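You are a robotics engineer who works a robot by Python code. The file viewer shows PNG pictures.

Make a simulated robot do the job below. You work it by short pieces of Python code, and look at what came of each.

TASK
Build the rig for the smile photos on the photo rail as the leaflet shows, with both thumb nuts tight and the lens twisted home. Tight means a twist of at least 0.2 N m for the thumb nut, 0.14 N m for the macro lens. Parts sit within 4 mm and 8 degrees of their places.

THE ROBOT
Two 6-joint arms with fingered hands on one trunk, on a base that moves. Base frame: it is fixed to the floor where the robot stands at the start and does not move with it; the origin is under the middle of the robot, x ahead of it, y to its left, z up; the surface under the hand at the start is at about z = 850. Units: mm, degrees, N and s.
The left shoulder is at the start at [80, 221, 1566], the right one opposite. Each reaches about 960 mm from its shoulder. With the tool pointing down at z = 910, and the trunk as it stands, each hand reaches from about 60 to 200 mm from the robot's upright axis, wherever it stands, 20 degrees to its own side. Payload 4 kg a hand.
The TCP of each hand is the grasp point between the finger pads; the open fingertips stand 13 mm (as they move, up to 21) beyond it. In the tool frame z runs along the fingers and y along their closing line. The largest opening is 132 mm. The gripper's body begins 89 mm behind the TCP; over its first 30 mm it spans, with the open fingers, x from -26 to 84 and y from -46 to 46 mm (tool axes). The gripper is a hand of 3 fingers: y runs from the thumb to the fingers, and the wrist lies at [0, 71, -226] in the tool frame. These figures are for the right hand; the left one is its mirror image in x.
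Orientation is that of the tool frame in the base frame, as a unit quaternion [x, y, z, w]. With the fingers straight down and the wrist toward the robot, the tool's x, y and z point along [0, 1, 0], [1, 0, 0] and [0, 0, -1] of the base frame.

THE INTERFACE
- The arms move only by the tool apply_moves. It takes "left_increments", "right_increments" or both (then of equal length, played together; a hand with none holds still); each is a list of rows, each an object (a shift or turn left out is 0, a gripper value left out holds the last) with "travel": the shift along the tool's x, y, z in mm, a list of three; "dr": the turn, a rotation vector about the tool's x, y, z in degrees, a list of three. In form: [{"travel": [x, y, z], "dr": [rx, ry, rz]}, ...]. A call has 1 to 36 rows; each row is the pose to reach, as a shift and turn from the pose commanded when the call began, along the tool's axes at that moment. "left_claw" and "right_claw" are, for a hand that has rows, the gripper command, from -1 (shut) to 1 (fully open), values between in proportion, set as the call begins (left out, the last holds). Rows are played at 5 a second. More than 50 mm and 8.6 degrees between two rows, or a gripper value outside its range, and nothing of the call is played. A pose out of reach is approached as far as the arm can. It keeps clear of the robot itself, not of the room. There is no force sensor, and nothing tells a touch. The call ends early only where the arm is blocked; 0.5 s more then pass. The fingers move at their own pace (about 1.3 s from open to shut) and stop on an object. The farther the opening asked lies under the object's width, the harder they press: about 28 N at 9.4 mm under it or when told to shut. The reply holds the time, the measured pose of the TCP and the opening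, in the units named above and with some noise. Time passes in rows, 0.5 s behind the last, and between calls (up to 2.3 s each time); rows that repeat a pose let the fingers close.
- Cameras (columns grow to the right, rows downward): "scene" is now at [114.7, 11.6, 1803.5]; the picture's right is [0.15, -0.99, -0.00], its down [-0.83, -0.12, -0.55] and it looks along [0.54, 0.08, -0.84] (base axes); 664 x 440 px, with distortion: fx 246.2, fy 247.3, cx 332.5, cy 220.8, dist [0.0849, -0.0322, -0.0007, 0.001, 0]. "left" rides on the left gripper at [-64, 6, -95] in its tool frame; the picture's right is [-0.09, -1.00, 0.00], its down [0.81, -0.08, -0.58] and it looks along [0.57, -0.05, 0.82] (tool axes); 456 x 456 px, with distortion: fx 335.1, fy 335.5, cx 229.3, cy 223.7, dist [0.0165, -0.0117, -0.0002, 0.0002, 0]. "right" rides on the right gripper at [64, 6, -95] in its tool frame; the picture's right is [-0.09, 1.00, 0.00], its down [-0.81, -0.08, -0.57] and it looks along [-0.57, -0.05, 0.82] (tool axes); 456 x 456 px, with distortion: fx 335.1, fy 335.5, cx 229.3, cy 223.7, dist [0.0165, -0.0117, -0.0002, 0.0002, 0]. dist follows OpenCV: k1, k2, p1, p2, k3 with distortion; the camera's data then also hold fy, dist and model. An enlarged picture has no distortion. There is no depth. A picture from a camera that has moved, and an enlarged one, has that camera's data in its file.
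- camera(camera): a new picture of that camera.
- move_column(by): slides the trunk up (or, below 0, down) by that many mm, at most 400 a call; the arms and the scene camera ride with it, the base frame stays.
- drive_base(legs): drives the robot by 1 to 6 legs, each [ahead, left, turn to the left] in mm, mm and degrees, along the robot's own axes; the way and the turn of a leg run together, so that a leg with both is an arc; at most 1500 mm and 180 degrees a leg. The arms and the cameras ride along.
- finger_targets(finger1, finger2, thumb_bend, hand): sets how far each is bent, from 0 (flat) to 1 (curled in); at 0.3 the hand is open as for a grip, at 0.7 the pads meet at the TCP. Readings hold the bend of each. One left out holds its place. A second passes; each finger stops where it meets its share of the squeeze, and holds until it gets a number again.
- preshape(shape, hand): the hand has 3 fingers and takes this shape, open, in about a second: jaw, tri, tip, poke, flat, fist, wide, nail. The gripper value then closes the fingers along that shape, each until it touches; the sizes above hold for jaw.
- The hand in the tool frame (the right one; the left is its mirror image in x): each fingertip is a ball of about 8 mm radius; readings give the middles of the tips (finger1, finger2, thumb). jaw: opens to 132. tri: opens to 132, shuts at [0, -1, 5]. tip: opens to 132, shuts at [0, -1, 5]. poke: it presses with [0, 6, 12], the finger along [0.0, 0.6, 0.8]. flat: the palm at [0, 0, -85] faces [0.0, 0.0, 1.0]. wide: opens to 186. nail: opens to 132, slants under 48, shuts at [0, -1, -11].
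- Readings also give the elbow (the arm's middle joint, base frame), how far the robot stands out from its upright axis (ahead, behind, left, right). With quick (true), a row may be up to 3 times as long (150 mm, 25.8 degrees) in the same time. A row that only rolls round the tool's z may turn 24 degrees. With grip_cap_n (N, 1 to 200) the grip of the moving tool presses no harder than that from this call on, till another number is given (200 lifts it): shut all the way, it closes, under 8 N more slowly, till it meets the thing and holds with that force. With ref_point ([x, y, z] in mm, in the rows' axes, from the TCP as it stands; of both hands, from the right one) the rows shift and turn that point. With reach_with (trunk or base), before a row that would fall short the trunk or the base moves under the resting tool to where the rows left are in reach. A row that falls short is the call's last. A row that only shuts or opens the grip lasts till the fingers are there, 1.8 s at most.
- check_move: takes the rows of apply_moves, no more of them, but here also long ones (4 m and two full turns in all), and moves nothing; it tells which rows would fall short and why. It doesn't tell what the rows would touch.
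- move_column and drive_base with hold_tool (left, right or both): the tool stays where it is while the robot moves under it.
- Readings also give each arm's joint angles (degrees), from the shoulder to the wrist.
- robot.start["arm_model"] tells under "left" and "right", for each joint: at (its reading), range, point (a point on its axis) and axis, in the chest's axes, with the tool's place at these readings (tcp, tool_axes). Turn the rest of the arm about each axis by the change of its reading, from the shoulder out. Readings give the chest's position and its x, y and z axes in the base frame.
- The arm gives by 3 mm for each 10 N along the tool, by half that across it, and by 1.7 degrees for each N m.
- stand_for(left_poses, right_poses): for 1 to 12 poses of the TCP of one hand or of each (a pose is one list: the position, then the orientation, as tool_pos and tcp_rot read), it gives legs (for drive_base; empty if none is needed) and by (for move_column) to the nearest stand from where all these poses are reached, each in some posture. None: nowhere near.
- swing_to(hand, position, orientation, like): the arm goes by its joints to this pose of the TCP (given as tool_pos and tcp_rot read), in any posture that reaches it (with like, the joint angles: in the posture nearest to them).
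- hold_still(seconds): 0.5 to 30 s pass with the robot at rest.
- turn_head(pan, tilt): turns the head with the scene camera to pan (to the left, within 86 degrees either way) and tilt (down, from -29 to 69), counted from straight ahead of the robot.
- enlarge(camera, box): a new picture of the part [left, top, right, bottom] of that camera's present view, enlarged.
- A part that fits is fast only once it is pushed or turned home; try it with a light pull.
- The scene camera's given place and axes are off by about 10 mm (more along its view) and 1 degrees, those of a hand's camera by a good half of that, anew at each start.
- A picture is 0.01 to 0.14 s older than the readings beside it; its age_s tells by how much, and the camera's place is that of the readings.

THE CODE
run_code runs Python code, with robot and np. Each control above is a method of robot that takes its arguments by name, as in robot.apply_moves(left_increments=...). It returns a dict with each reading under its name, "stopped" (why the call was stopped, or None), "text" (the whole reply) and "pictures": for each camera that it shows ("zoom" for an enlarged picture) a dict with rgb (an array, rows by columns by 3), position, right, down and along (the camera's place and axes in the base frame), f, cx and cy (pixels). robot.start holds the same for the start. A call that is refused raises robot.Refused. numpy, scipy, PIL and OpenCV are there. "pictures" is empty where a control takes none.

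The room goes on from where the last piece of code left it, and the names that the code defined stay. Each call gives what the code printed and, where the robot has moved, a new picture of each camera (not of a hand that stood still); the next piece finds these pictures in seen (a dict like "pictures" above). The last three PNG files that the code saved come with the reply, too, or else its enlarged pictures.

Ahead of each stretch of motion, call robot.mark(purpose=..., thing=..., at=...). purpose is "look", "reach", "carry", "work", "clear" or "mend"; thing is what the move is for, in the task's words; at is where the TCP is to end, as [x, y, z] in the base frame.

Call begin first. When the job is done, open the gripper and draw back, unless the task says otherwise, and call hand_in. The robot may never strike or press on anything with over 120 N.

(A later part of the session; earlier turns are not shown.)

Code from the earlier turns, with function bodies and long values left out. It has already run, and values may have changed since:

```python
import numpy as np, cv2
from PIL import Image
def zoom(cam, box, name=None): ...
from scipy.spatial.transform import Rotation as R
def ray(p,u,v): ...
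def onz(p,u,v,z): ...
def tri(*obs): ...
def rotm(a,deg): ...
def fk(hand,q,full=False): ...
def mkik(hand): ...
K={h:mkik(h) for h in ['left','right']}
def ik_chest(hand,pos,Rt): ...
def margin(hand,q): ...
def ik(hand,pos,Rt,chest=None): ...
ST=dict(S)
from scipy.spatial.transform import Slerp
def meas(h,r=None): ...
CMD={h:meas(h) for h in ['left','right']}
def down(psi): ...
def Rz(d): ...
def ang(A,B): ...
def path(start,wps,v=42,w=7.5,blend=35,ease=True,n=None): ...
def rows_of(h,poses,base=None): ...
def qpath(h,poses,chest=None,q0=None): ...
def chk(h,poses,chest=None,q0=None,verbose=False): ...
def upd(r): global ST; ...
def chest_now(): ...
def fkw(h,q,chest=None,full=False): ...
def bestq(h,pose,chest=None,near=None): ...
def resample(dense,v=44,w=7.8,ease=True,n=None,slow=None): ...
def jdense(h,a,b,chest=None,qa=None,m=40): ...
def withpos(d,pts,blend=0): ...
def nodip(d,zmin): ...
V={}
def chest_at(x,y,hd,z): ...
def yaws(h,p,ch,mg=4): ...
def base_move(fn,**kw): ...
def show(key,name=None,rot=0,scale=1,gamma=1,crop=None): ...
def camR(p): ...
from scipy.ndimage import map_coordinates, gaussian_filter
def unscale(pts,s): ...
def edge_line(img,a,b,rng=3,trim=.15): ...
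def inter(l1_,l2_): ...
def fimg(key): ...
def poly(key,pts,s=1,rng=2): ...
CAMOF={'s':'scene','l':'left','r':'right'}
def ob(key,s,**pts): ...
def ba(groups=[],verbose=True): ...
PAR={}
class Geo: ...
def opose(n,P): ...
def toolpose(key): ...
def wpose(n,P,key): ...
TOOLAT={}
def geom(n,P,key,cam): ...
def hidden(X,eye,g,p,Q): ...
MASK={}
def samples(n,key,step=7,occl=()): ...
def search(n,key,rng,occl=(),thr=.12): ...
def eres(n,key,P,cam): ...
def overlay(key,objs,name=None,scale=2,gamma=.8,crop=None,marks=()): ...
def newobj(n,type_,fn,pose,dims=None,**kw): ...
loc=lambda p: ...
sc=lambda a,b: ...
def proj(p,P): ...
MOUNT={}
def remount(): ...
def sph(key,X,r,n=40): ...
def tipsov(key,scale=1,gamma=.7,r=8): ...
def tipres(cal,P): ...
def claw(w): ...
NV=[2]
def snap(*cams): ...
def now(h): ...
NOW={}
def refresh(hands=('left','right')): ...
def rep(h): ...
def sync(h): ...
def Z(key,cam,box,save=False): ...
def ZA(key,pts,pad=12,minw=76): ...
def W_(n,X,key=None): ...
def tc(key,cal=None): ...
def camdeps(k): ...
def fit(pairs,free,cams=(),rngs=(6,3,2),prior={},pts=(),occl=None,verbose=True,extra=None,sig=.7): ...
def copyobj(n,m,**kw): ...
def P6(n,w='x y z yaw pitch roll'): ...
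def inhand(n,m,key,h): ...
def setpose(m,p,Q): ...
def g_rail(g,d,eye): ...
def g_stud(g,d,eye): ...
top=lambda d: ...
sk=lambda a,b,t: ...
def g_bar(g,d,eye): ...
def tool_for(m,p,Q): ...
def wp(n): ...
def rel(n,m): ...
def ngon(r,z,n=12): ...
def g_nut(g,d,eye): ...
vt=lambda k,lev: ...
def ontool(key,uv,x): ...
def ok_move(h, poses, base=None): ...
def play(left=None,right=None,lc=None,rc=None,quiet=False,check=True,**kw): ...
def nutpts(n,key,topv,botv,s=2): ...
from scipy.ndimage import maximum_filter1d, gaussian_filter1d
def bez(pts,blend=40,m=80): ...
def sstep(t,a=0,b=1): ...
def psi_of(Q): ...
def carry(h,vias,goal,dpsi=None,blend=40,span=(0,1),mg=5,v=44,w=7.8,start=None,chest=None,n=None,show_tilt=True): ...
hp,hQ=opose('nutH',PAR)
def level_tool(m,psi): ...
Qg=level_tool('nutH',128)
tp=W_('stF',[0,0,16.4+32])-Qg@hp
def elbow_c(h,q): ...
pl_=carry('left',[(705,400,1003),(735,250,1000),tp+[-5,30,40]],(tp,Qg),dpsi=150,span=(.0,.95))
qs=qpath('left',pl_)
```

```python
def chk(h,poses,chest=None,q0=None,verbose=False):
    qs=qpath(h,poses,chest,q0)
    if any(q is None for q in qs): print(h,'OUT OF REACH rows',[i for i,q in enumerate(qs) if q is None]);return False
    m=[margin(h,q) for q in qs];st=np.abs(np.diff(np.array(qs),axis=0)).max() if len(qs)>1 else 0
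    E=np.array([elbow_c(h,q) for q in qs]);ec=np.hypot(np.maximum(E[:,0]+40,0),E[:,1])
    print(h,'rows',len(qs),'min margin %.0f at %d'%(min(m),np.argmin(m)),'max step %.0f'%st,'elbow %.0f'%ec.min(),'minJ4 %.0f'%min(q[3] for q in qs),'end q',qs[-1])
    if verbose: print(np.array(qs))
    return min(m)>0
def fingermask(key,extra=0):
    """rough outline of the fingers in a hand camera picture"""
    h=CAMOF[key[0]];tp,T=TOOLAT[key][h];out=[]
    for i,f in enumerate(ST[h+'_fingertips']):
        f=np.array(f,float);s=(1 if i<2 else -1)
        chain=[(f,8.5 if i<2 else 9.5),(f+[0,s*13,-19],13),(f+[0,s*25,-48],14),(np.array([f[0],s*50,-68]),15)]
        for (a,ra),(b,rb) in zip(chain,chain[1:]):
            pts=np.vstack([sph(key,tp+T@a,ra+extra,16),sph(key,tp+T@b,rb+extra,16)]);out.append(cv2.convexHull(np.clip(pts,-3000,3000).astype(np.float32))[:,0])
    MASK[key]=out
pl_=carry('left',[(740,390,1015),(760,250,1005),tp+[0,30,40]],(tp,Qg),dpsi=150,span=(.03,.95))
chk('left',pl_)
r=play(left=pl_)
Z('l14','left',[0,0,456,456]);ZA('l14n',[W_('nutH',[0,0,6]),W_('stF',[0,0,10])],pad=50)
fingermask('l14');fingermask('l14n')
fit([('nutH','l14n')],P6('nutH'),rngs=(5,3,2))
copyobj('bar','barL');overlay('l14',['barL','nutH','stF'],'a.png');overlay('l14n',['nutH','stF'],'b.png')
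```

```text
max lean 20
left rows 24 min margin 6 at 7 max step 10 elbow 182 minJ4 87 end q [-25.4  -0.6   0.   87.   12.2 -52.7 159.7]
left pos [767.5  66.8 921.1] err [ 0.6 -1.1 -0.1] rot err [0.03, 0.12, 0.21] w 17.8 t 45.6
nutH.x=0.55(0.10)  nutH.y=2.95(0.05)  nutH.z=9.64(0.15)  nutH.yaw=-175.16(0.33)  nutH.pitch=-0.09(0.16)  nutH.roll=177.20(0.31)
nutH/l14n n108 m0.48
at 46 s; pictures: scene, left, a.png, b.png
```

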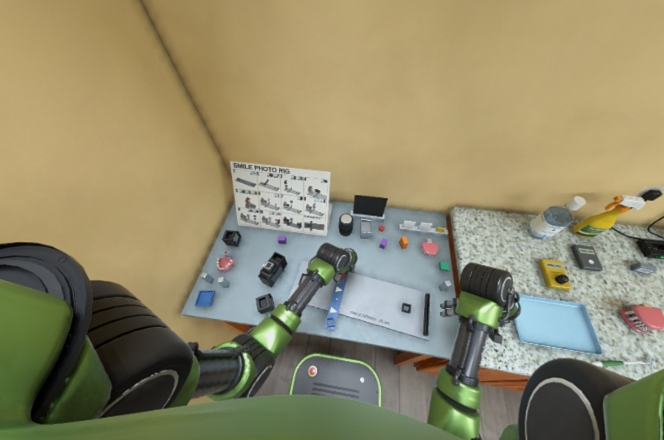

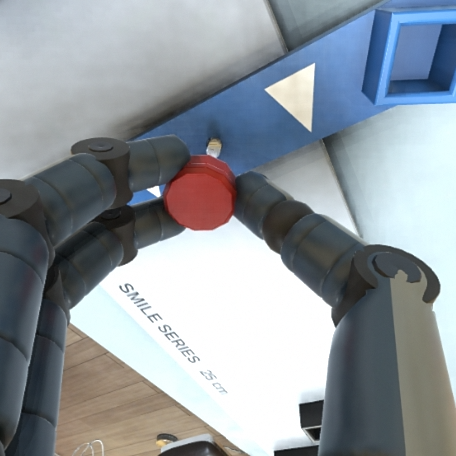

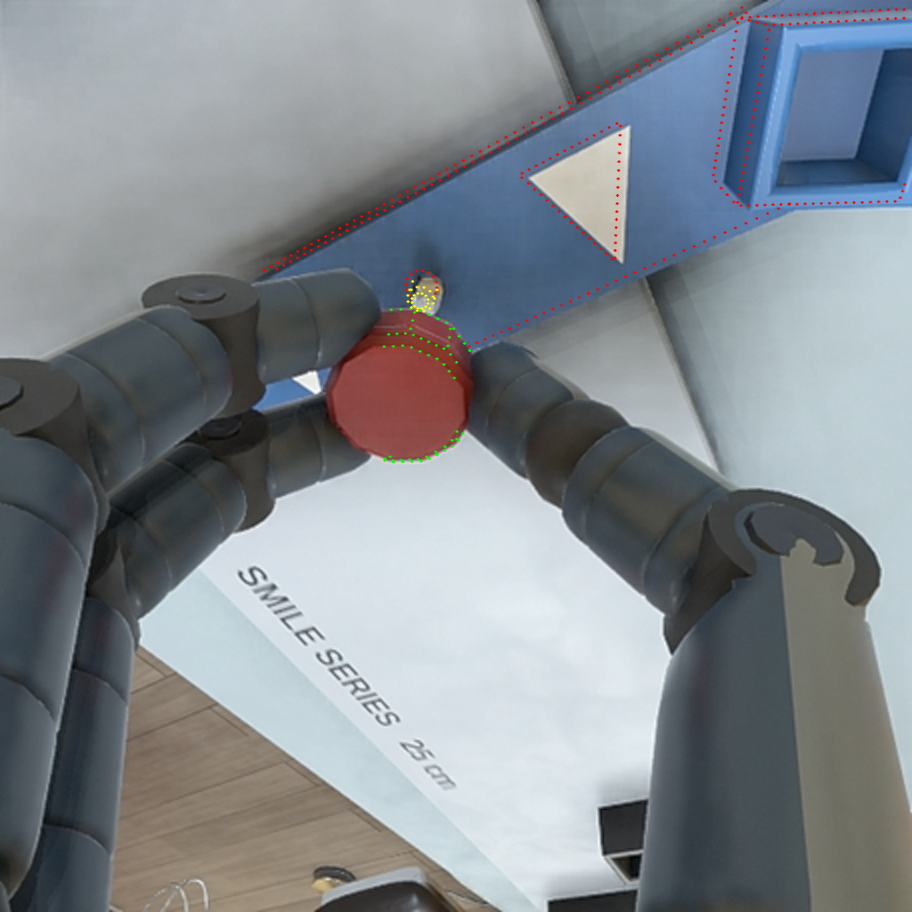

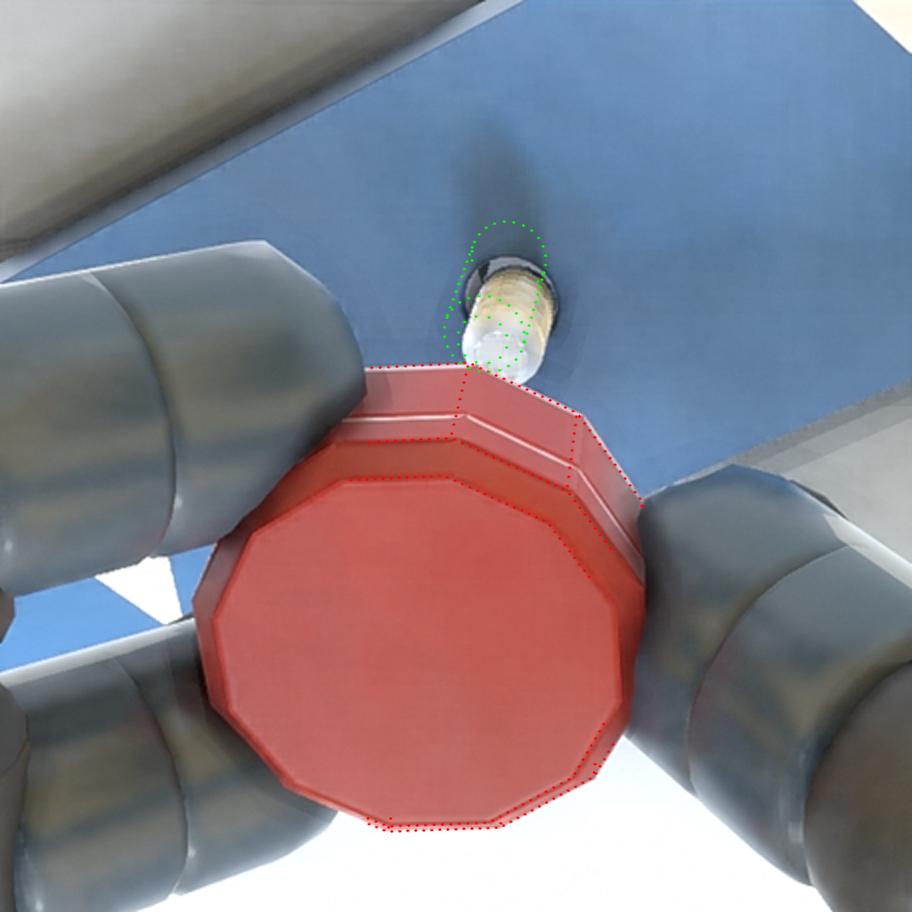

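```python
MASK['l14n']=[]
fit([('nutH','l14n')],P6('nutH'),rngs=(3,2,1.5))
def worldobj(n,m):
    p,Q=wp(n);copyobj(n,m,parent=None,hand=None);setpose(m,p,Q)
worldobj('bar','barL')
tpt=lambda y,k:(lambda d:np.array([[d('t1'),y*d('ty'),d('T')],[d('t0'),y*d('ty')+d('tw'),d('T')],[d('t0'),y*d('ty')-d('tw'),d('T')]][k]))
Z('l14b','left',[220,0,456,236])
fit([('barL','l14')],P6('barL','x y yaw'),pts=[('barL','l14',tpt(1,0),unscale((529,179),2)),('barL','l14',tpt(1,1),unscale((630,126),2)),('barL','l14',tpt(1,2),unscale((624,262),2))],prior={'barL.yaw':.3},rngs=(3,),occl=['barL','nutH'],verbose=False)
fit([('barL','l14'),('barL','l14b')],P6('barL','x y z yaw'),rngs=(3,2,1.5),occl=['barL','nutH'])
newobj('stB','stud',g_stud,[0,40,0,0],parent='barL')
fit([('stB','l14n')],P6('stB','x y'),pts=[('stB','l14n',top,unscale((503,357),2))],rngs=(3,2),occl=['barL','nutH','stB'])
print(rel('nutH','stB'),W_('stB',[0,0,0]))
overlay('l14n',['nutH','stB','barL'],'b.png')
```

```text
nutH.x=0.81(0.07)  nutH.y=2.71(0.03)  nutH.z=10.03(0.09)  nutH.yaw=-175.86(0.21)  nutH.pitch=0.10(0.14)  nutH.roll=176.60(0.18)
nutH/l14n n204 m0.47
barL.x=726.53(0.03)  barL.y=80.12(0.07)  barL.z=860.99(0.11)  barL.yaw=-107.76(0.03)
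barL/l14 n128 m0.37 | barL/l14b n192 m0.26
stB.x=-0.27(0.05)  stB.y=38.70(0.05)
stB/l14n n27 m0.37
(array([-0.8,  0.9, 50.3]), array([141.9,   0.8,   1.4])) [763.5  68.6 861. ]
at 46 s; pictures: b.png
```

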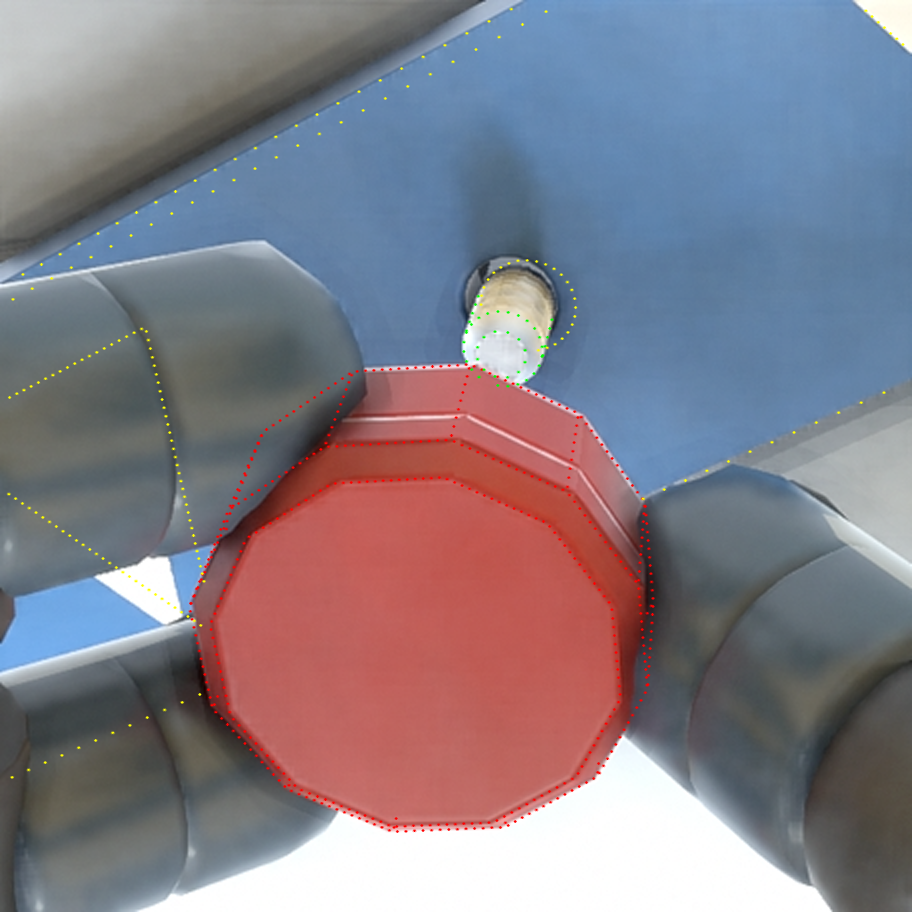

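```python
Z('l14c','left',[110,60,330,280]);fingermask('l14c');fingermask('l14n');MASK['l14c']=MASK['l14c'][:];
hole=lambda y:(lambda d:np.array([0,y*d('hy'),d('T')]))
PB=[('barL','l14',tpt(1,0),unscale((529,179),2)),('barL','l14',tpt(1,1),unscale((630,126),2)),('barL','l14',tpt(1,2),unscale((624,262),2)),('barL','l14n',hole(1),unscale((510,301),2)),('barL','l14n',tpt(0,1),unscale((183,622),2))]
fit([('barL','l14'),('barL','l14b'),('barL','l14c'),('barL','l14n')],P6('barL','x y z yaw'),pts=PB,prior={'barL.yaw':.3,'barL.z':(862.7,2)},rngs=(4,3,2),occl=['barL','nutH','stB'])
fit([('stB','l14n')],P6('stB','x y'),pts=[('stB','l14n',top,unscale((503,357),2))],rngs=(3,2),occl=['barL','nutH','stB'])
print(rel('nutH','stB'),W_('stB',[0,0,0]))
overlay('l14c',['nutH','stB','barL'],'b.png')
```

```text
barL.x=720.58(0.05)  barL.y=68.40(0.11)  barL.z=864.88(0.17)  barL.yaw=-99.13(0.06)
barL/l14 n67 m0.50 | barL/l14b n86 m0.51 | barL/l14c n12 m0.43 | barL/l14n n5 m0.30
stB.x=-8.02(0.04)  stB.y=43.73(0.04)
stB/l14n n27 m0.12
(array([ 0.4, -0.4, 46.4]), array([133.2,   0.8,   1.4])) [765.   69.4 864.9]
at 46 s; pictures: b.png
```

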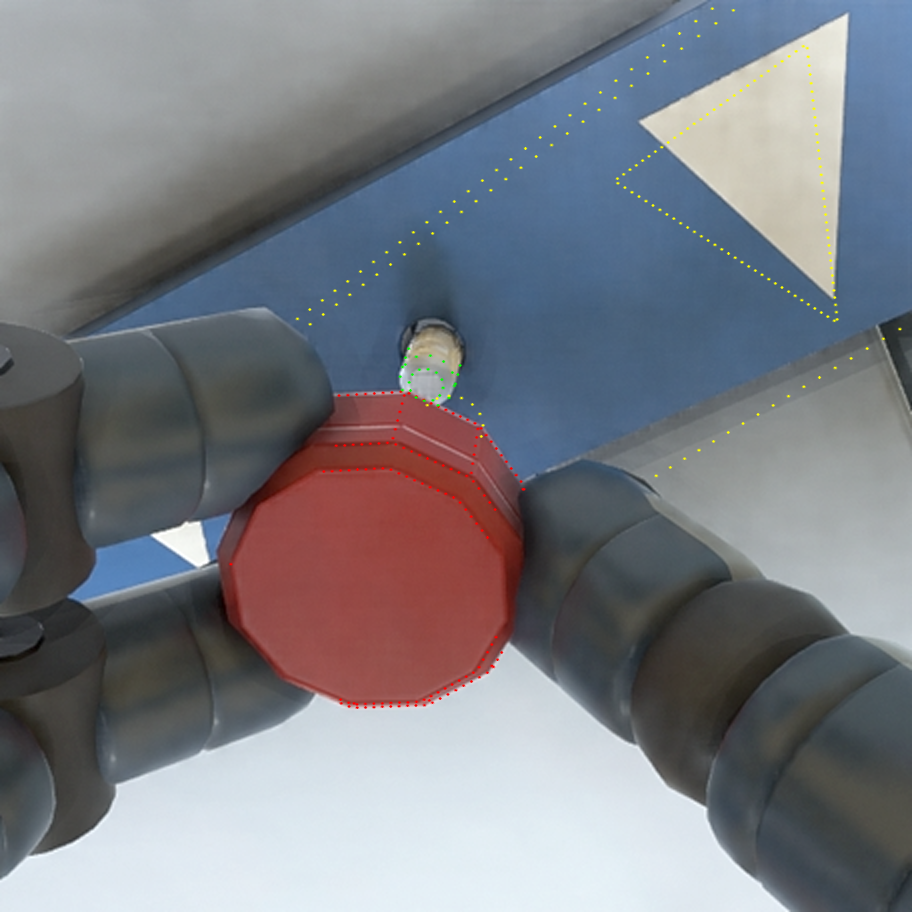

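```python
worldobj('bar','barL');PAR['stB.x']=0;PAR['stB.y']=40
PB=[('barL','l14',tpt(1,2),unscale((529,179),2)),('barL','l14',tpt(1,1),unscale((630,126),2)),('barL','l14',tpt(1,0),unscale((624,262),2)),('barL','l14n',hole(1),unscale((510,301),2)),('barL','l14n',tpt(0,0),unscale((183,622),2))]
fit([('barL','l14'),('barL','l14b'),('barL','l14c'),('barL','l14n')],P6('barL','x y z yaw'),pts=PB,prior={'barL.yaw':.3,'barL.z':(862.7,2)},rngs=(3,2,1.5),occl=['barL','nutH','stB'])
fit([('stB','l14n')],P6('stB','x y'),pts=[('stB','l14n',top,unscale((503,357),2))],rngs=(3,2),occl=['barL','nutH','stB'])
print(rel('nutH','stB'),W_('stB',[0,0,0]))
overlay('l14c',['nutH','stB','barL'],'b.png')
```

```text
barL.x=726.86(0.01)  barL.y=82.24(0.02)  barL.z=864.58(0.07)  barL.yaw=-107.96(0.01)
barL/l14 n170 m0.31 | barL/l14b n260 m0.38 | barL/l14c n160 m0.34 | barL/l14n n65 m0.46
stB.x=0.57(0.05)  stB.y=40.19(0.04)
stB/l14n n26 m0.08
(array([ 0.4, -0.3, 46.7]), array([142.1,   0.8,   1.4])) [764.9  69.3 864.6]
at 46 s; pictures: b.png
```

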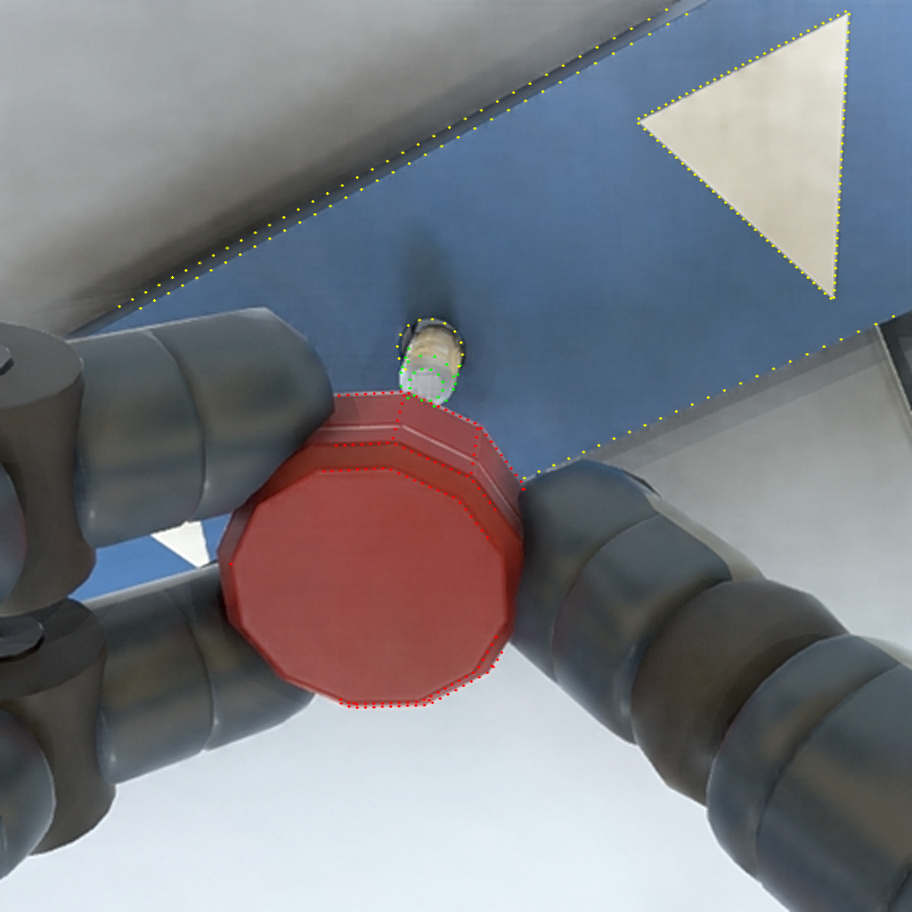

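```python
def newkey(c): NV[0]+=1;return '%s_%d'%(c[0],NV[0])
def look_nut(h,nut,stud,verbose=2,big=6):
    k0,k1=newkey(h),newkey(h)
    Z(k0,h,[0,0,456,456]);ZA(k1,[W_(nut,[0,0,6])],pad=55);fingermask(k0)
    fit([(nut,k1)],P6(nut),rngs=(big,3,2),verbose=False)
    fit([('barL',k0)],P6('barL','x y z yaw'),prior={'barL.yaw':.3,'barL.z':1.},rngs=(6,3,2),occl=['barL',nut],verbose=verbose)
    print('nut in hand',np.round([PAR[k] for k in P6(nut)],2).tolist(),'rel stud',rel(nut,stud))
    return k0,k1
sync('left')
Qg=level_tool('nutH',128);hp,hQ=opose('nutH',PAR)
pl_=[(W_('stB',[0,0,z])-Qg@hp,Qg) for z in(40,30,22,18.8)]
r=play(left=pl_)
k0,k1=look_nut('left','nutH','stB');overlay(k0,['barL','nutH'],'a.png')
```

```text
left pos [768.1  68.8 893.9] err [0.5 1.6 0.6] rot err [0.25, 0.01, -0.4] w 17.8 t 46.9
barL.x=726.89(0.05)  barL.y=83.16(0.11)  barL.z=864.84(0.19)  barL.yaw=-108.20(0.07)
nut in hand [0.58, 2.8, 9.63, -173.92, -0.5, 178.09] rel stud (array([-1.2,  0.3, 19.6]), array([139.8,   0.6,   1.7]))
at 47 s; pictures: scene, left, a.png
```

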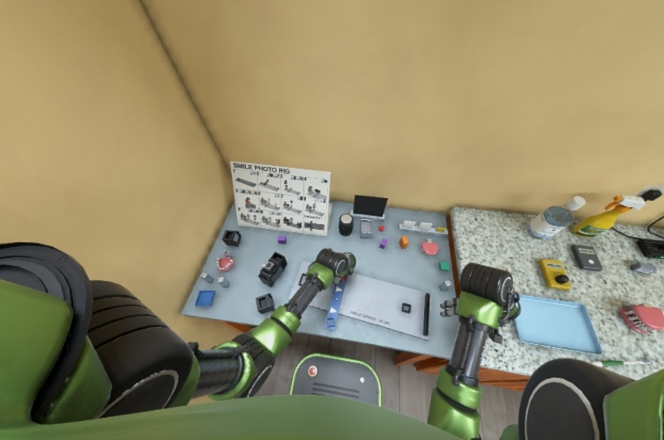

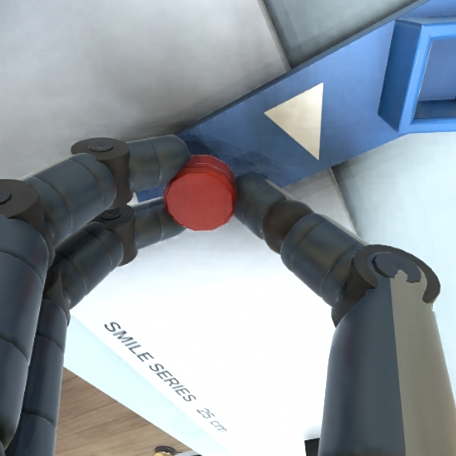

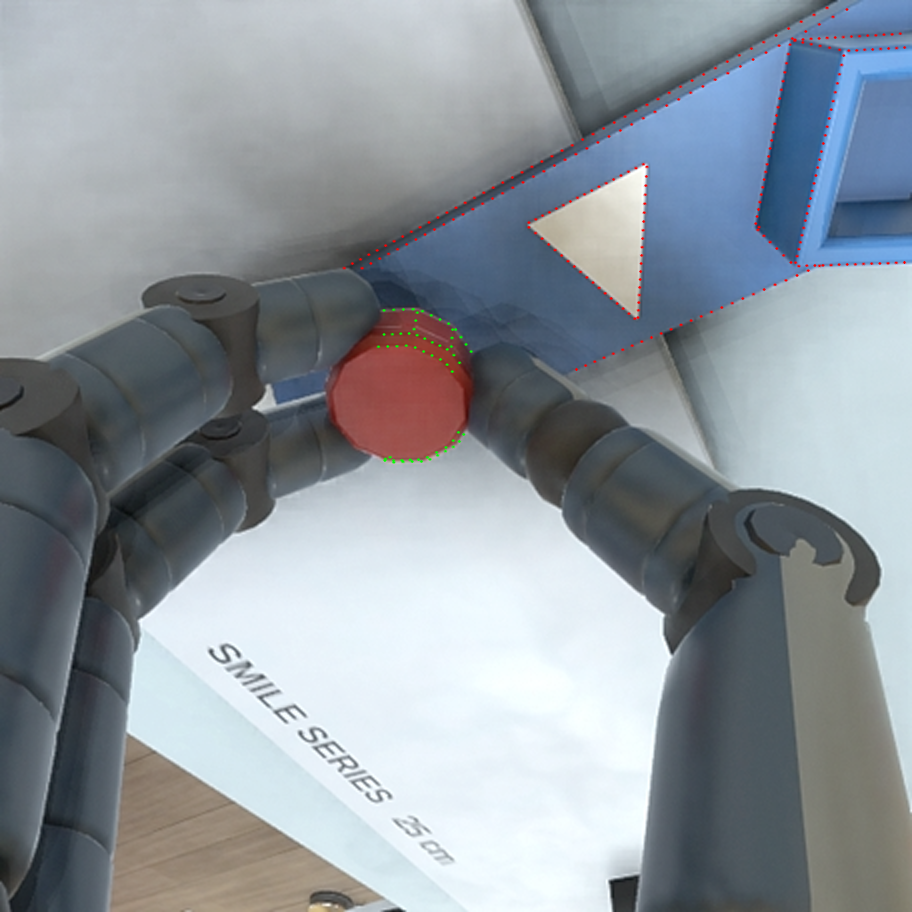

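```python
sync('left')
Qg=NOW['left'][1];hp,hQ=opose('nutH',PAR)
pl_=[(W_('stB',[-0.2,0,z])-Qg@hp,Qg) for z in(18,15.5,13,11.5)]
r=play(left=pl_)
k0,k1=look_nut('left','nutH','stB');overlay(k1,['nutH'],'a.png',1);print(r['left_fingertips'])
```

```text
left pos [768.5  67.1 892.4] err [ 1.  -0.8  6.6] rot err [-0.13, -0.26, 0.19] w 18.3 t 48.0
barL.x=726.93(0.05)  barL.y=82.17(0.11)  barL.z=865.24(0.19)  barL.yaw=-107.92(0.07)
nut in hand [0.75, 2.68, 8.88, -173.75, -3.57, 178.31] rel stud (array([-0.2,  0.9, 18.5]), array([139.7,   3.5,   1.7]))
[[-11.9, 15.3, 3.8], [11.7, 13.8, 2.4], [0.2, -15.3, 2.8]]
at 48 s; pictures: scene, a.png
```

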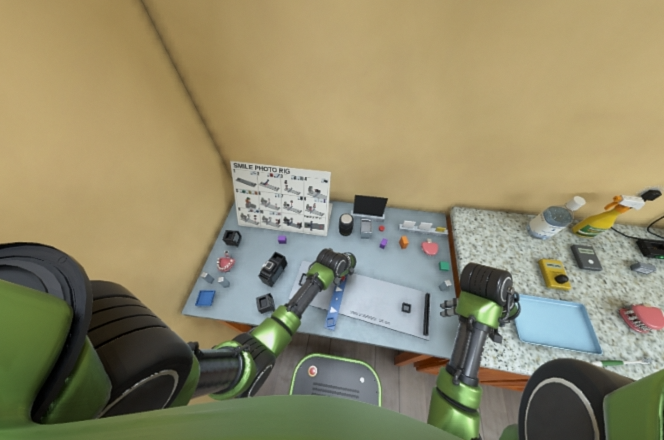

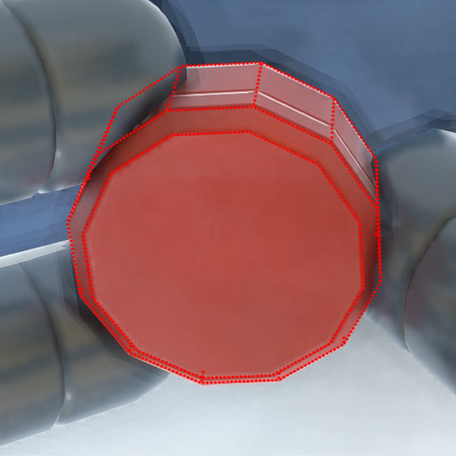

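```python
refresh()
ZA('r15',[[995,-122,858]],pad=10);Z('r15w','right',[230,200,456,426])
Image.fromarray(np.hstack([show('r15',None,2,2,.8),show('l1',None,2,8,.8,crop=(178,152,292,266))])).save('a.png')
```

```text
at 48 s; pictures: a.png
```

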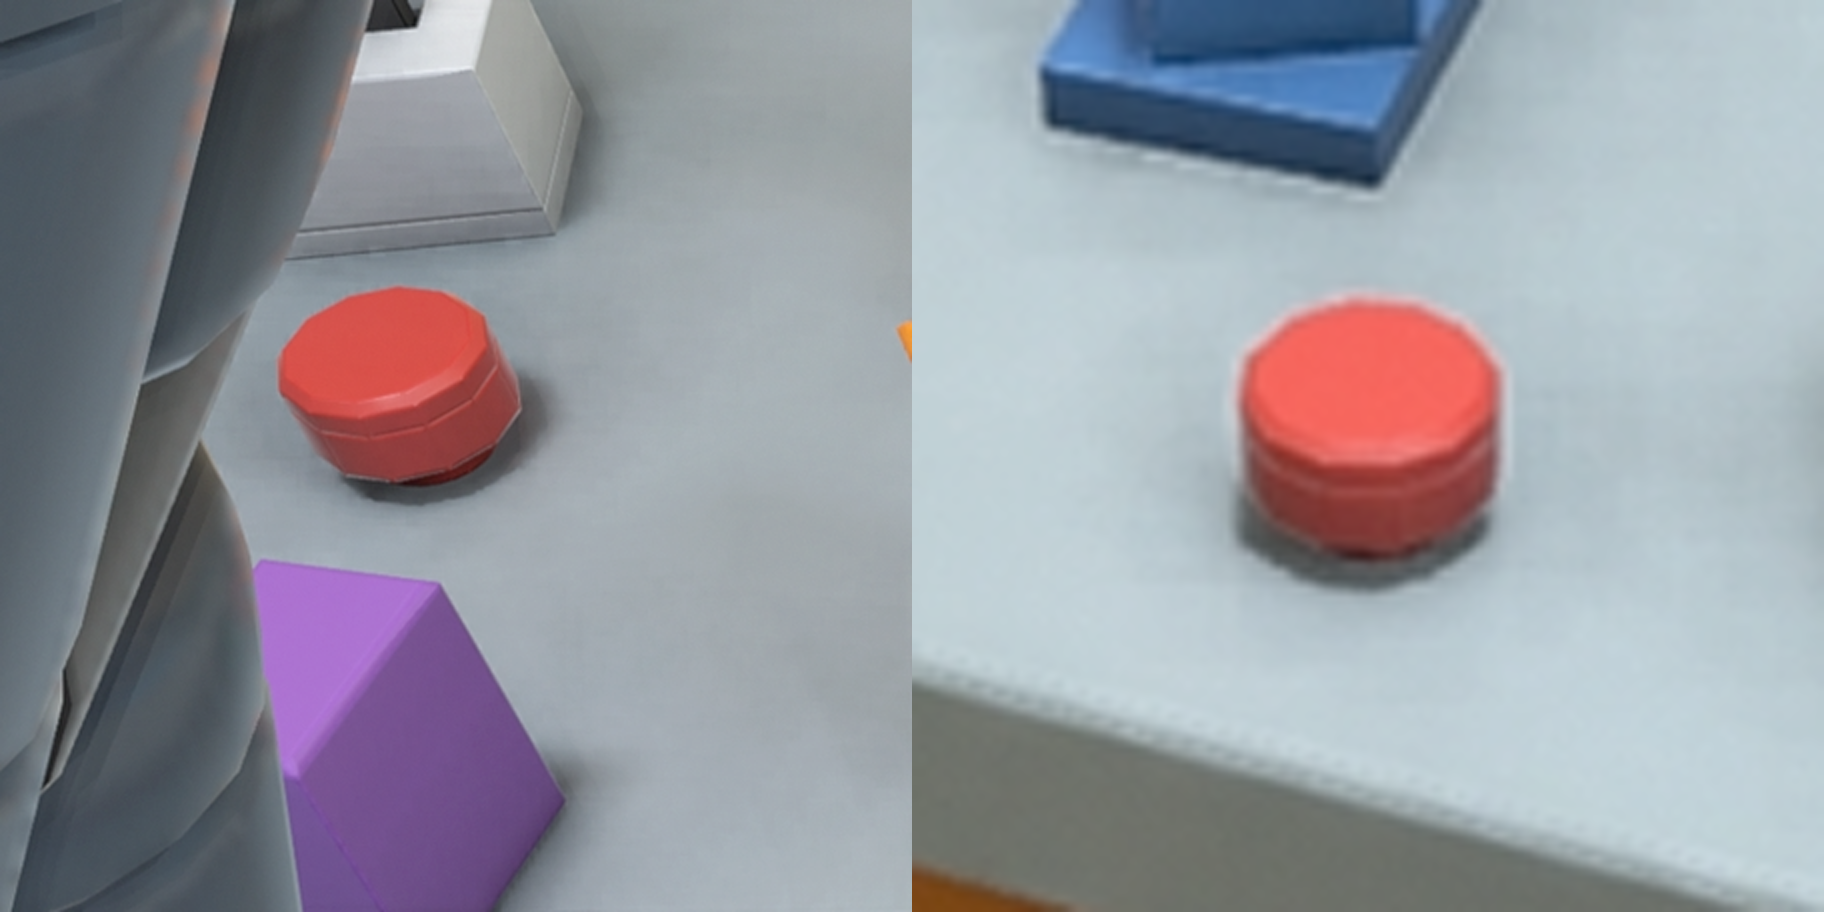

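```python
c=tc('r15')
def un180(uv,s=2): return 455-unscale(uv,s)
newobj('nutR','nut',g_nut,list(onz(c,*un180((384,345)),866.3)-[0,0,11.5])+[0])
best=None
for yw in range(0,30,5):
    PAR['nutR.yaw']=yw;p0=onz(c,*un180((384,345)),866.3);PAR['nutR.x'],PAR['nutR.y']=p0[:2]
    fit([('nutR','r15')],P6('nutR','x y yaw'),rngs=(4,2),verbose=False);e=eres('nutR','r15',PAR,c);sc_=np.sum(np.abs(e)<.5)
    if best is None or sc_>best[0]: best=(sc_,[PAR[k] for k in P6('nutR')])
PAR.update(zip(P6('nutR'),best[1]));print(best)
# collar: its lowest outline point lies on the table
p0=W_('nutR',[0,0,0]);o,d=ray(c,*un180((452,481)))
for dz in(3,4,5,6):
    X=o+d*((p0[2]-dz)-o[2])/d[2];print(dz,np.linalg.norm((X-p0)[:2]),np.linalg.norm(((lambda o,d:o+d*((p0[2]-dz)-o[2])/d[2])(*ray(c,*un180((492,449))))-p0)[:2]),np.linalg.norm(((lambda o,d:o+d*((p0[2]-dz)-o[2])/d[2])(*ray(c,*un180((405,484))))-p0)[:2]))
fit([('nutL','l11n'),('nutL','l12n'),('nutL','l1'),('nutL','s1L'),('nutL','l2')],P6('nutL','x y z yaw')+['nut:r','nut:H'],rngs=(5,3,2))
overlay('r15',['nutR'],'a.png',2)
```

```text
(np.int64(53), [np.float64(1005.1266839706876), np.float64(-128.73968604026595), 854.8, np.float64(16.39577390165485), 0.0, 0.0])
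3 11.116936533546008 9.613267371433748 9.976372506418423
4 9.648180741296905 8.480540760481723 8.803968100180505
5 8.1799927483817 7.470368680521007 7.737244031862437
6 6.712745126356571 6.638932101838905 6.8259271227874025
nutL.x=666.29(0.01)  nutL.y=445.42(0.01)  nutL.z=850.11(0.06)  nutL.yaw=171.36(0.10)  nut:r=13.25(0.00)  nut:H=11.60(0.05)
nutL/l11n n321 m0.23 | nutL/l12n n144 m0.62 | nutL/l1 n26 m0.76 | nutL/s1L n33 m0.74 | nutL/l2 n35 m0.58
at 48 s; pictures: a.png
```

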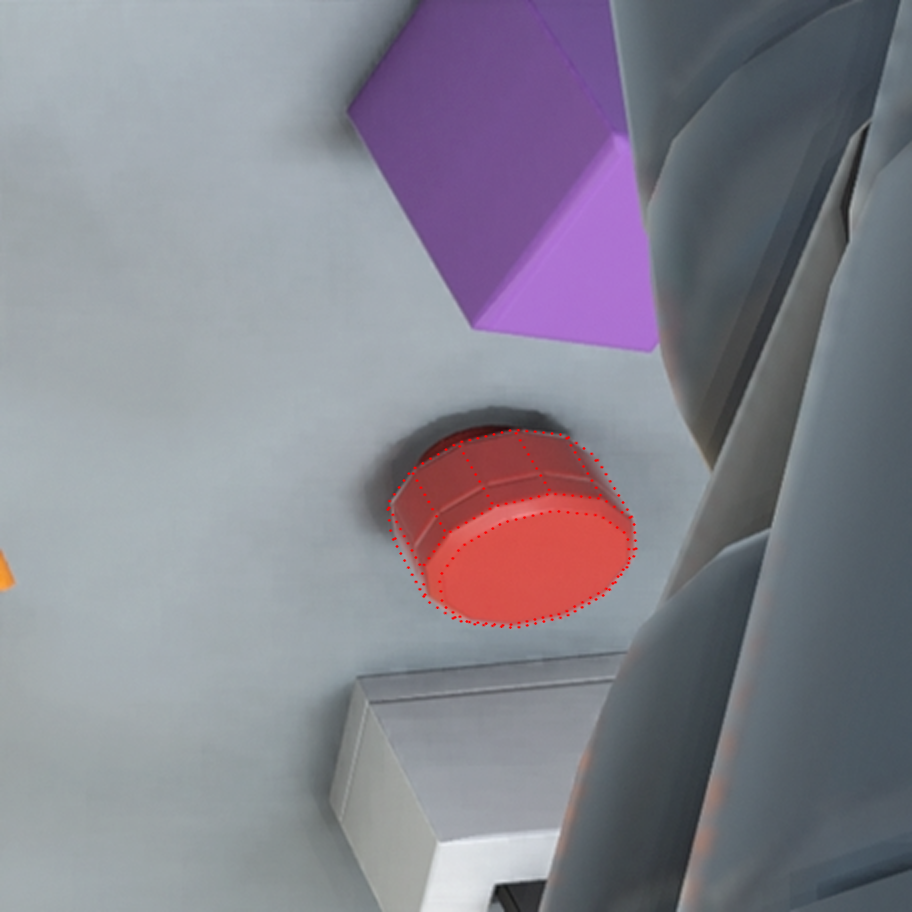

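```python
PAR['nut:r']=12.87;PAR['nut:H']=11.3;PAR['nut:c']=1.46;COL=5.2
p,Q=opose('nutH',PAR);cam=MOUNT['left'][0];setpose('nutH',cam+(p-cam)*12.87/13.23,Q)
k0,k1=look_nut('left','nutH','stB',big=4)
d=W_('stB',[0,0,0])-W_('nutH',[0,0,-COL]);print('shift',d)
robot.mark(purpose='carry',thing='thumb nut',at=[765,69,890])
p,Q=CMD['left'];dd=np.r_[d[:2],0]
r=play(left=[(p+[0,0,7]+dd*.2,Q),(p+[0,0,9]+dd,Q)])
k0,k1=look_nut('left','nutH','stB');d=W_('stB',[0,0,0])-W_('nutH',[0,0,-COL]);print('shift',d)
```

```text
barL.x=726.93(0.05)  barL.y=82.19(0.11)  barL.z=865.21(0.19)  barL.yaw=-107.94(0.07)
nut in hand [-1.07, 2.61, 5.57, -173.6, -3.88, 178.16] rel stud (array([-1.6,  2.2, 21.8]), array([139.6,   3.8,   1.5]))
shift [ -2.2  -0.8 -16.6]
left pos [766.3  65.8 894.5] err [ 1.  -1.4 -0.3] rot err [-0.01, 0.06, 0.13] w 18.2 t 48.9
barL.x=726.90(0.05)  barL.y=82.22(0.10)  barL.z=866.57(0.18)  barL.yaw=-107.93(0.06)
nut in hand [-1.09, 2.5, 6.45, -173.52, -2.14, 179.34] rel stud (array([ 0.4,  0.6, 21.7]), array([139.3,   2.3,   3. ]))
shift [ -0.1   0.5 -16.5]
at 49 s; pictures: scene, 215_zoom.png, 219_zoom.png, 221_zoom.png
```

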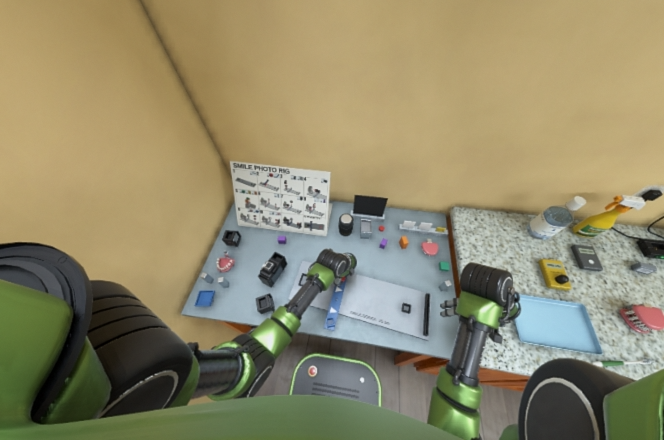

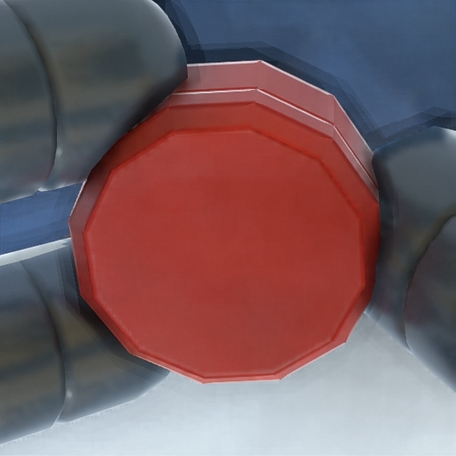

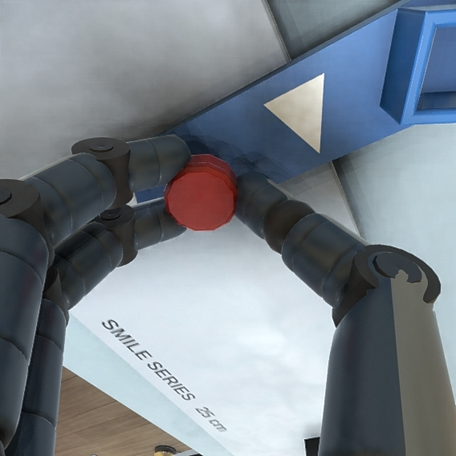

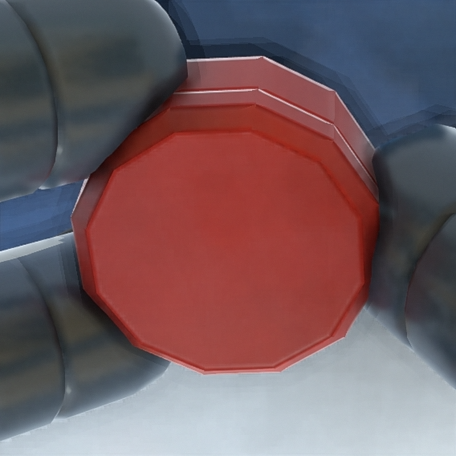

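```python
def blank(): Image.fromarray(np.zeros((4,4,3),np.uint8)).save('z.png')
sync('left')
hp,hQ=opose('nutH',PAR);tip=hp+hQ@[0,0,-COL]
Qg=Slerp([0,1],R.from_matrix([NOW['left'][1],level_tool('nutH',psi_of(NOW['left'][1]))]))(.8).as_matrix()
pl_=[(W_('stB',[0,0,z])-Qg@tip,Qg) for z in(16.5,14.5,12.5,11)]
r=play(left=pl_)
k0,k1=look_nut('left','nutH','stB');d=W_('stB',[0,0,0])-W_('nutH',[0,0,-COL]);print('shift',d,r['left_fingertips']);overlay(k1,['nutH'],'a.png',1)
```

```text
left pos [764.4  68.  889. ] err [-1.2  1.6 -0.2] rot err [-0.35, -0.01, -0.04] w 17.9 t 50.1
barL.x=725.66(0.06)  barL.y=83.37(0.10)  barL.z=865.32(0.17)  barL.yaw=-108.01(0.06)
nut in hand [-1.29, 1.98, 6.58, -173.84, -0.23, 178.54] rel stud (array([-0.3,  0.5, 17.1]), array([139.5,  -1.3,  -0.5]))
shift [ -0.7  -0.2 -11.9] [[-11.6, 14.1, 4.1], [11.7, 13.8, 2.4], [0.6, -16.8, 2.7]]
at 50 s; pictures: scene, left, a.png
```

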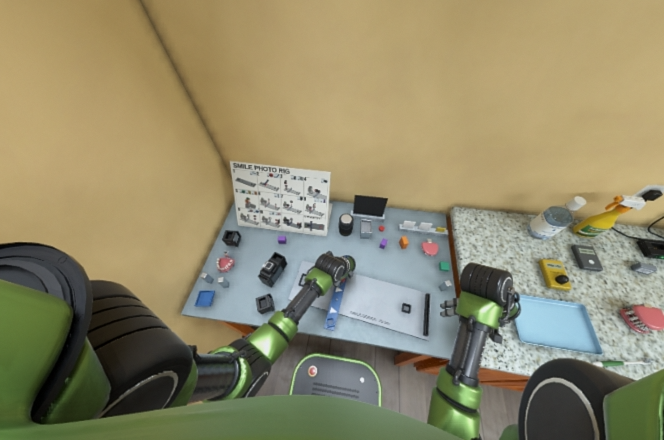

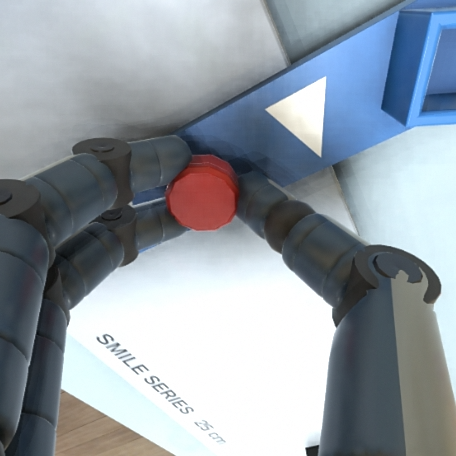

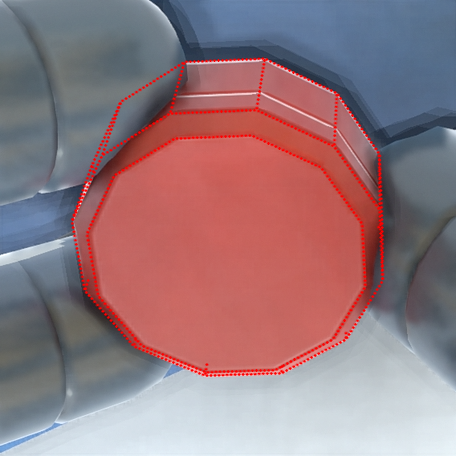

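```python
def spin_poses(h,centre,deg,dz=0,step=12,start=None,dz0=0):
    p,Q=start or CMD[h];n=max(1,int(np.ceil(abs(deg)/step+.8)));w_=np.ones(n)
    if n>2:w_[0]=.6;w_[-1]=.6
    u=np.cumsum(w_)/w_.sum()
    return [(centre+Rz(deg*x)@(p-centre)+[0,0,dz*x+dz0*min(1,(i+1)/2)],Rz(deg*x)@Q) for i,x in enumerate(u)]
def nutstate(h,nut,stud):
    k0,k1=look_nut(h,nut,stud,verbose=False,big=8)
    d=W_(nut,[0,0,-COL])-W_(stud,[0,0,0]);print('collar over bar %.2f'%(d[2]-7.5),'xy',d[:2],'psi %.1f'%psi_of(NOW[h][1]),'tips',ST[h+'_fingertips'])
    Image.fromarray(np.hstack([overlay(k0,['barL'],None,1),overlay(k1,[nut],None,1)])).save('a.png')
robot.mark(purpose='work',thing='thumb nut',at=[765,69,886])
p,Q=CMD['left'];ctr=p+Q@opose('nutH',PAR)[0]
pl_=spin_poses('left',ctr,-110,dz=-1,dz0=-2,step=12);chk('left',pl_)
try: r=play(left=pl_)
except robot.Refused as e:
    print('refused',e);r=play(left=pl_,quick=True)
nutstate('left','nutH','stB')
```

```text
left rows 10 min margin 14 at 9 max step 17 elbow 252 minJ4 62 end q [ -20.2   14.2    0.    61.8   30.  -101.4   47.2]
left pos [762.5  68.8 887.6] err [-0.5 -1.   1.4] rot err [-0.41, -0.11, 0.12] w 18.1 t 52.7
nut in hand [-1.3, 2.21, 5.76, -174.33, -2.0, 178.73] rel stud (array([ 3.4,  0.1, 22.4]), array([30.4, -0.1, -0. ]))
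collar over bar 9.67 xy [-1.  -3.2] psi 17.9 tips [[-11.6, 14.1, 4.1], [12.7, 12.9, 2.8], [0.4, -14.9, 3.0]]
at 53 s; pictures: scene, left, a.png
```

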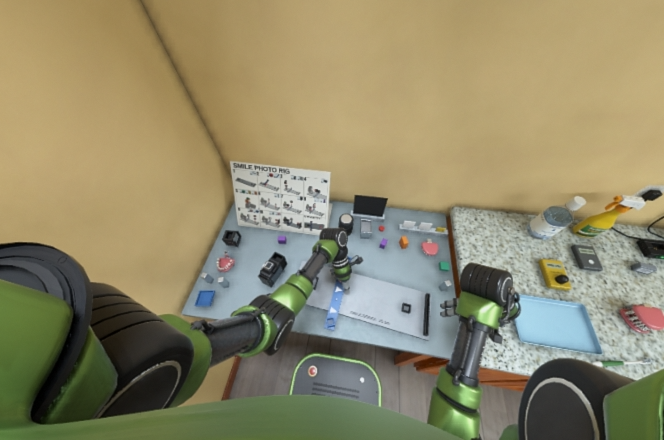

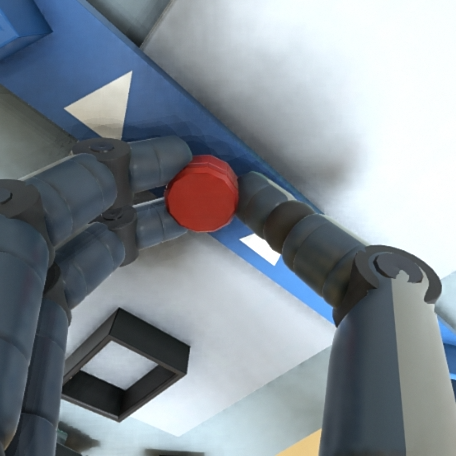

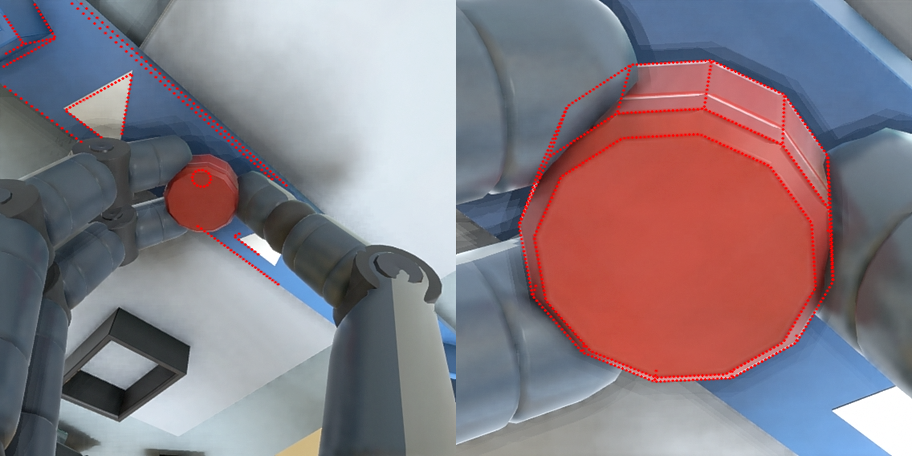

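```python
def coarse(n,keys,rxy=6,rz=0,occl=(),step=.5,yaws_=(0,)):
    best=(-1,None);y0=PAR[n+'.yaw']
    g=np.arange(-rxy,rxy+.01,step);gz=np.arange(-rz,rz+.01,1.)
    Dl=np.array(np.meshgrid(g,g,gz)).reshape(3,-1).T
    for dy in yaws_:
        PAR[n+'.yaw']=y0+dy;tot=np.zeros(len(Dl));cnt=0
        for key in keys:
            ids,ts,uv,tv=samples(n,key,occl=occl)
            if not len(ids): continue
            cam=tc(key);gm,p,Q=geom(n,PAR,key,cam);E=np.array(gm.e);X=(E[ids,0]+ts[:,None]*(E[ids,1]-E[ids,0]))@Q.T+p
            Qp=Q@R.from_euler('ZYX',[PAR[n+'.yaw'],PAR[n+'.pitch'],PAR[n+'.roll']],degrees=True).as_matrix().T
            J=np.stack([proj(cam,X+Qp[:,k])-uv for k in range(3)],-1);nv=np.stack([-tv[:,1],tv[:,0]],1)
            sg=max(1,np.abs(J).max()*step*.4);img=gaussian_filter(np.sqrt(V[key]['rgb'].astype(float)),(sg,sg,0));gy,gx=np.gradient(img,axis=(0,1))
            U=uv[None]+np.einsum('nij,mj->mni',J,Dl);iu=np.clip(U[...,0].round().astype(int),0,img.shape[1]-1);iv=np.clip(U[...,1].round().astype(int),0,img.shape[0]-1)
            s_=np.linalg.norm(gx[iv,iu]*nv[None,:,0,None]+gy[iv,iu]*nv[None,:,1,None],axis=2)*sg
            tot+=np.sqrt(np.minimum(s_,1.5)).sum(1);cnt+=len(ids)
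        tot/=max(cnt,1);i=tot.argmax()
        if tot[i]>best[0]: best=(tot[i],Dl[i],dy)
    PAR[n+'.yaw']=y0+best[2]
    for k,v in zip('xyz',best[1]): PAR[n+'.'+k]+=v
    return best
def look_nut(h,nut,stud,verbose=2,big=6):
    k0,k1=newkey(h),newkey(h)
    Z(k0,h,[0,0,456,456]);ZA(k1,[W_(nut,[0,0,6])],pad=55);fingermask(k0)
    fit([(nut,k1)],P6(nut),rngs=(big,3,2),verbose=False)
    setpose('barL',np.array([726.3,82.6,864]),Rz(-107.9))
    coarse('barL',[k0],5,3,occl=['barL',nut])
    fit([('barL',k0)],P6('barL','x y z yaw'),prior={'barL.yaw':.3},rngs=(3,2,1.5),occl=['barL',nut],verbose=verbose)
    print('nut in hand',np.round([PAR[k] for k in P6(nut)],2).tolist(),'bar',np.round([PAR[k] for k in P6('barL','x y z yaw')],2).tolist())
    return k0,k1
nutstate('left','nutH','stB')
```

```text
nut in hand [-1.33, 2.22, 5.73, -174.3, -1.97, 178.78] bar [726.91, 81.51, 864.92, -108.14]
collar over bar 4.32 xy [ 0.3 -0.4] psi 17.9 tips [[-11.6, 14.1, 4.1], [12.7, 12.9, 2.8], [0.4, -14.9, 3.0]]
at 53 s; pictures: a.png
```

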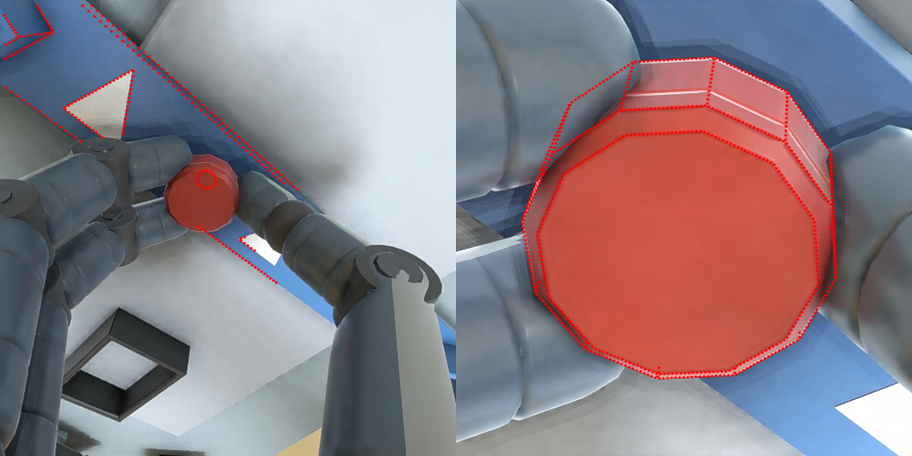

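```python
p,Q=CMD['left'];ctr=p+Q@opose('nutH',PAR)[0]
pl_=spin_poses('left',ctr,-223,dz=-.8,step=14);chk('left',pl_)
r=play(left=pl_)
nutstate('left','nutH','stB')
```

```text
left rows 17 min margin 3 at 3 max step 18 elbow 248 minJ4 52 end q [ -31.3   -1.3    0.    81.1  -17.2  -43.3 -155.4]
left hand would fall short: row 14, 15, 16, 17 (row 14: joint 6 at its end (1 is at the shoulder); short by 1.0 mm and 54.0 degrees; another posture of the arm reaches the last pose; with reach_with the robot looks for a place from which the rows are in reach)
Traceback (most recent call last):
  File "code70", line 4, in <module>
    r=play(left=pl_)
  File "code50", line 18, in play
    if not ok_move(h,seq[h]): raise RuntimeError('not in reach: '+h)
                              ^^^^^^^^^^^^^^^^^^^^^^^^^^^^^^^^^^^^^^
RuntimeError: not in reach: left
at 53 s; pictures: scene
```

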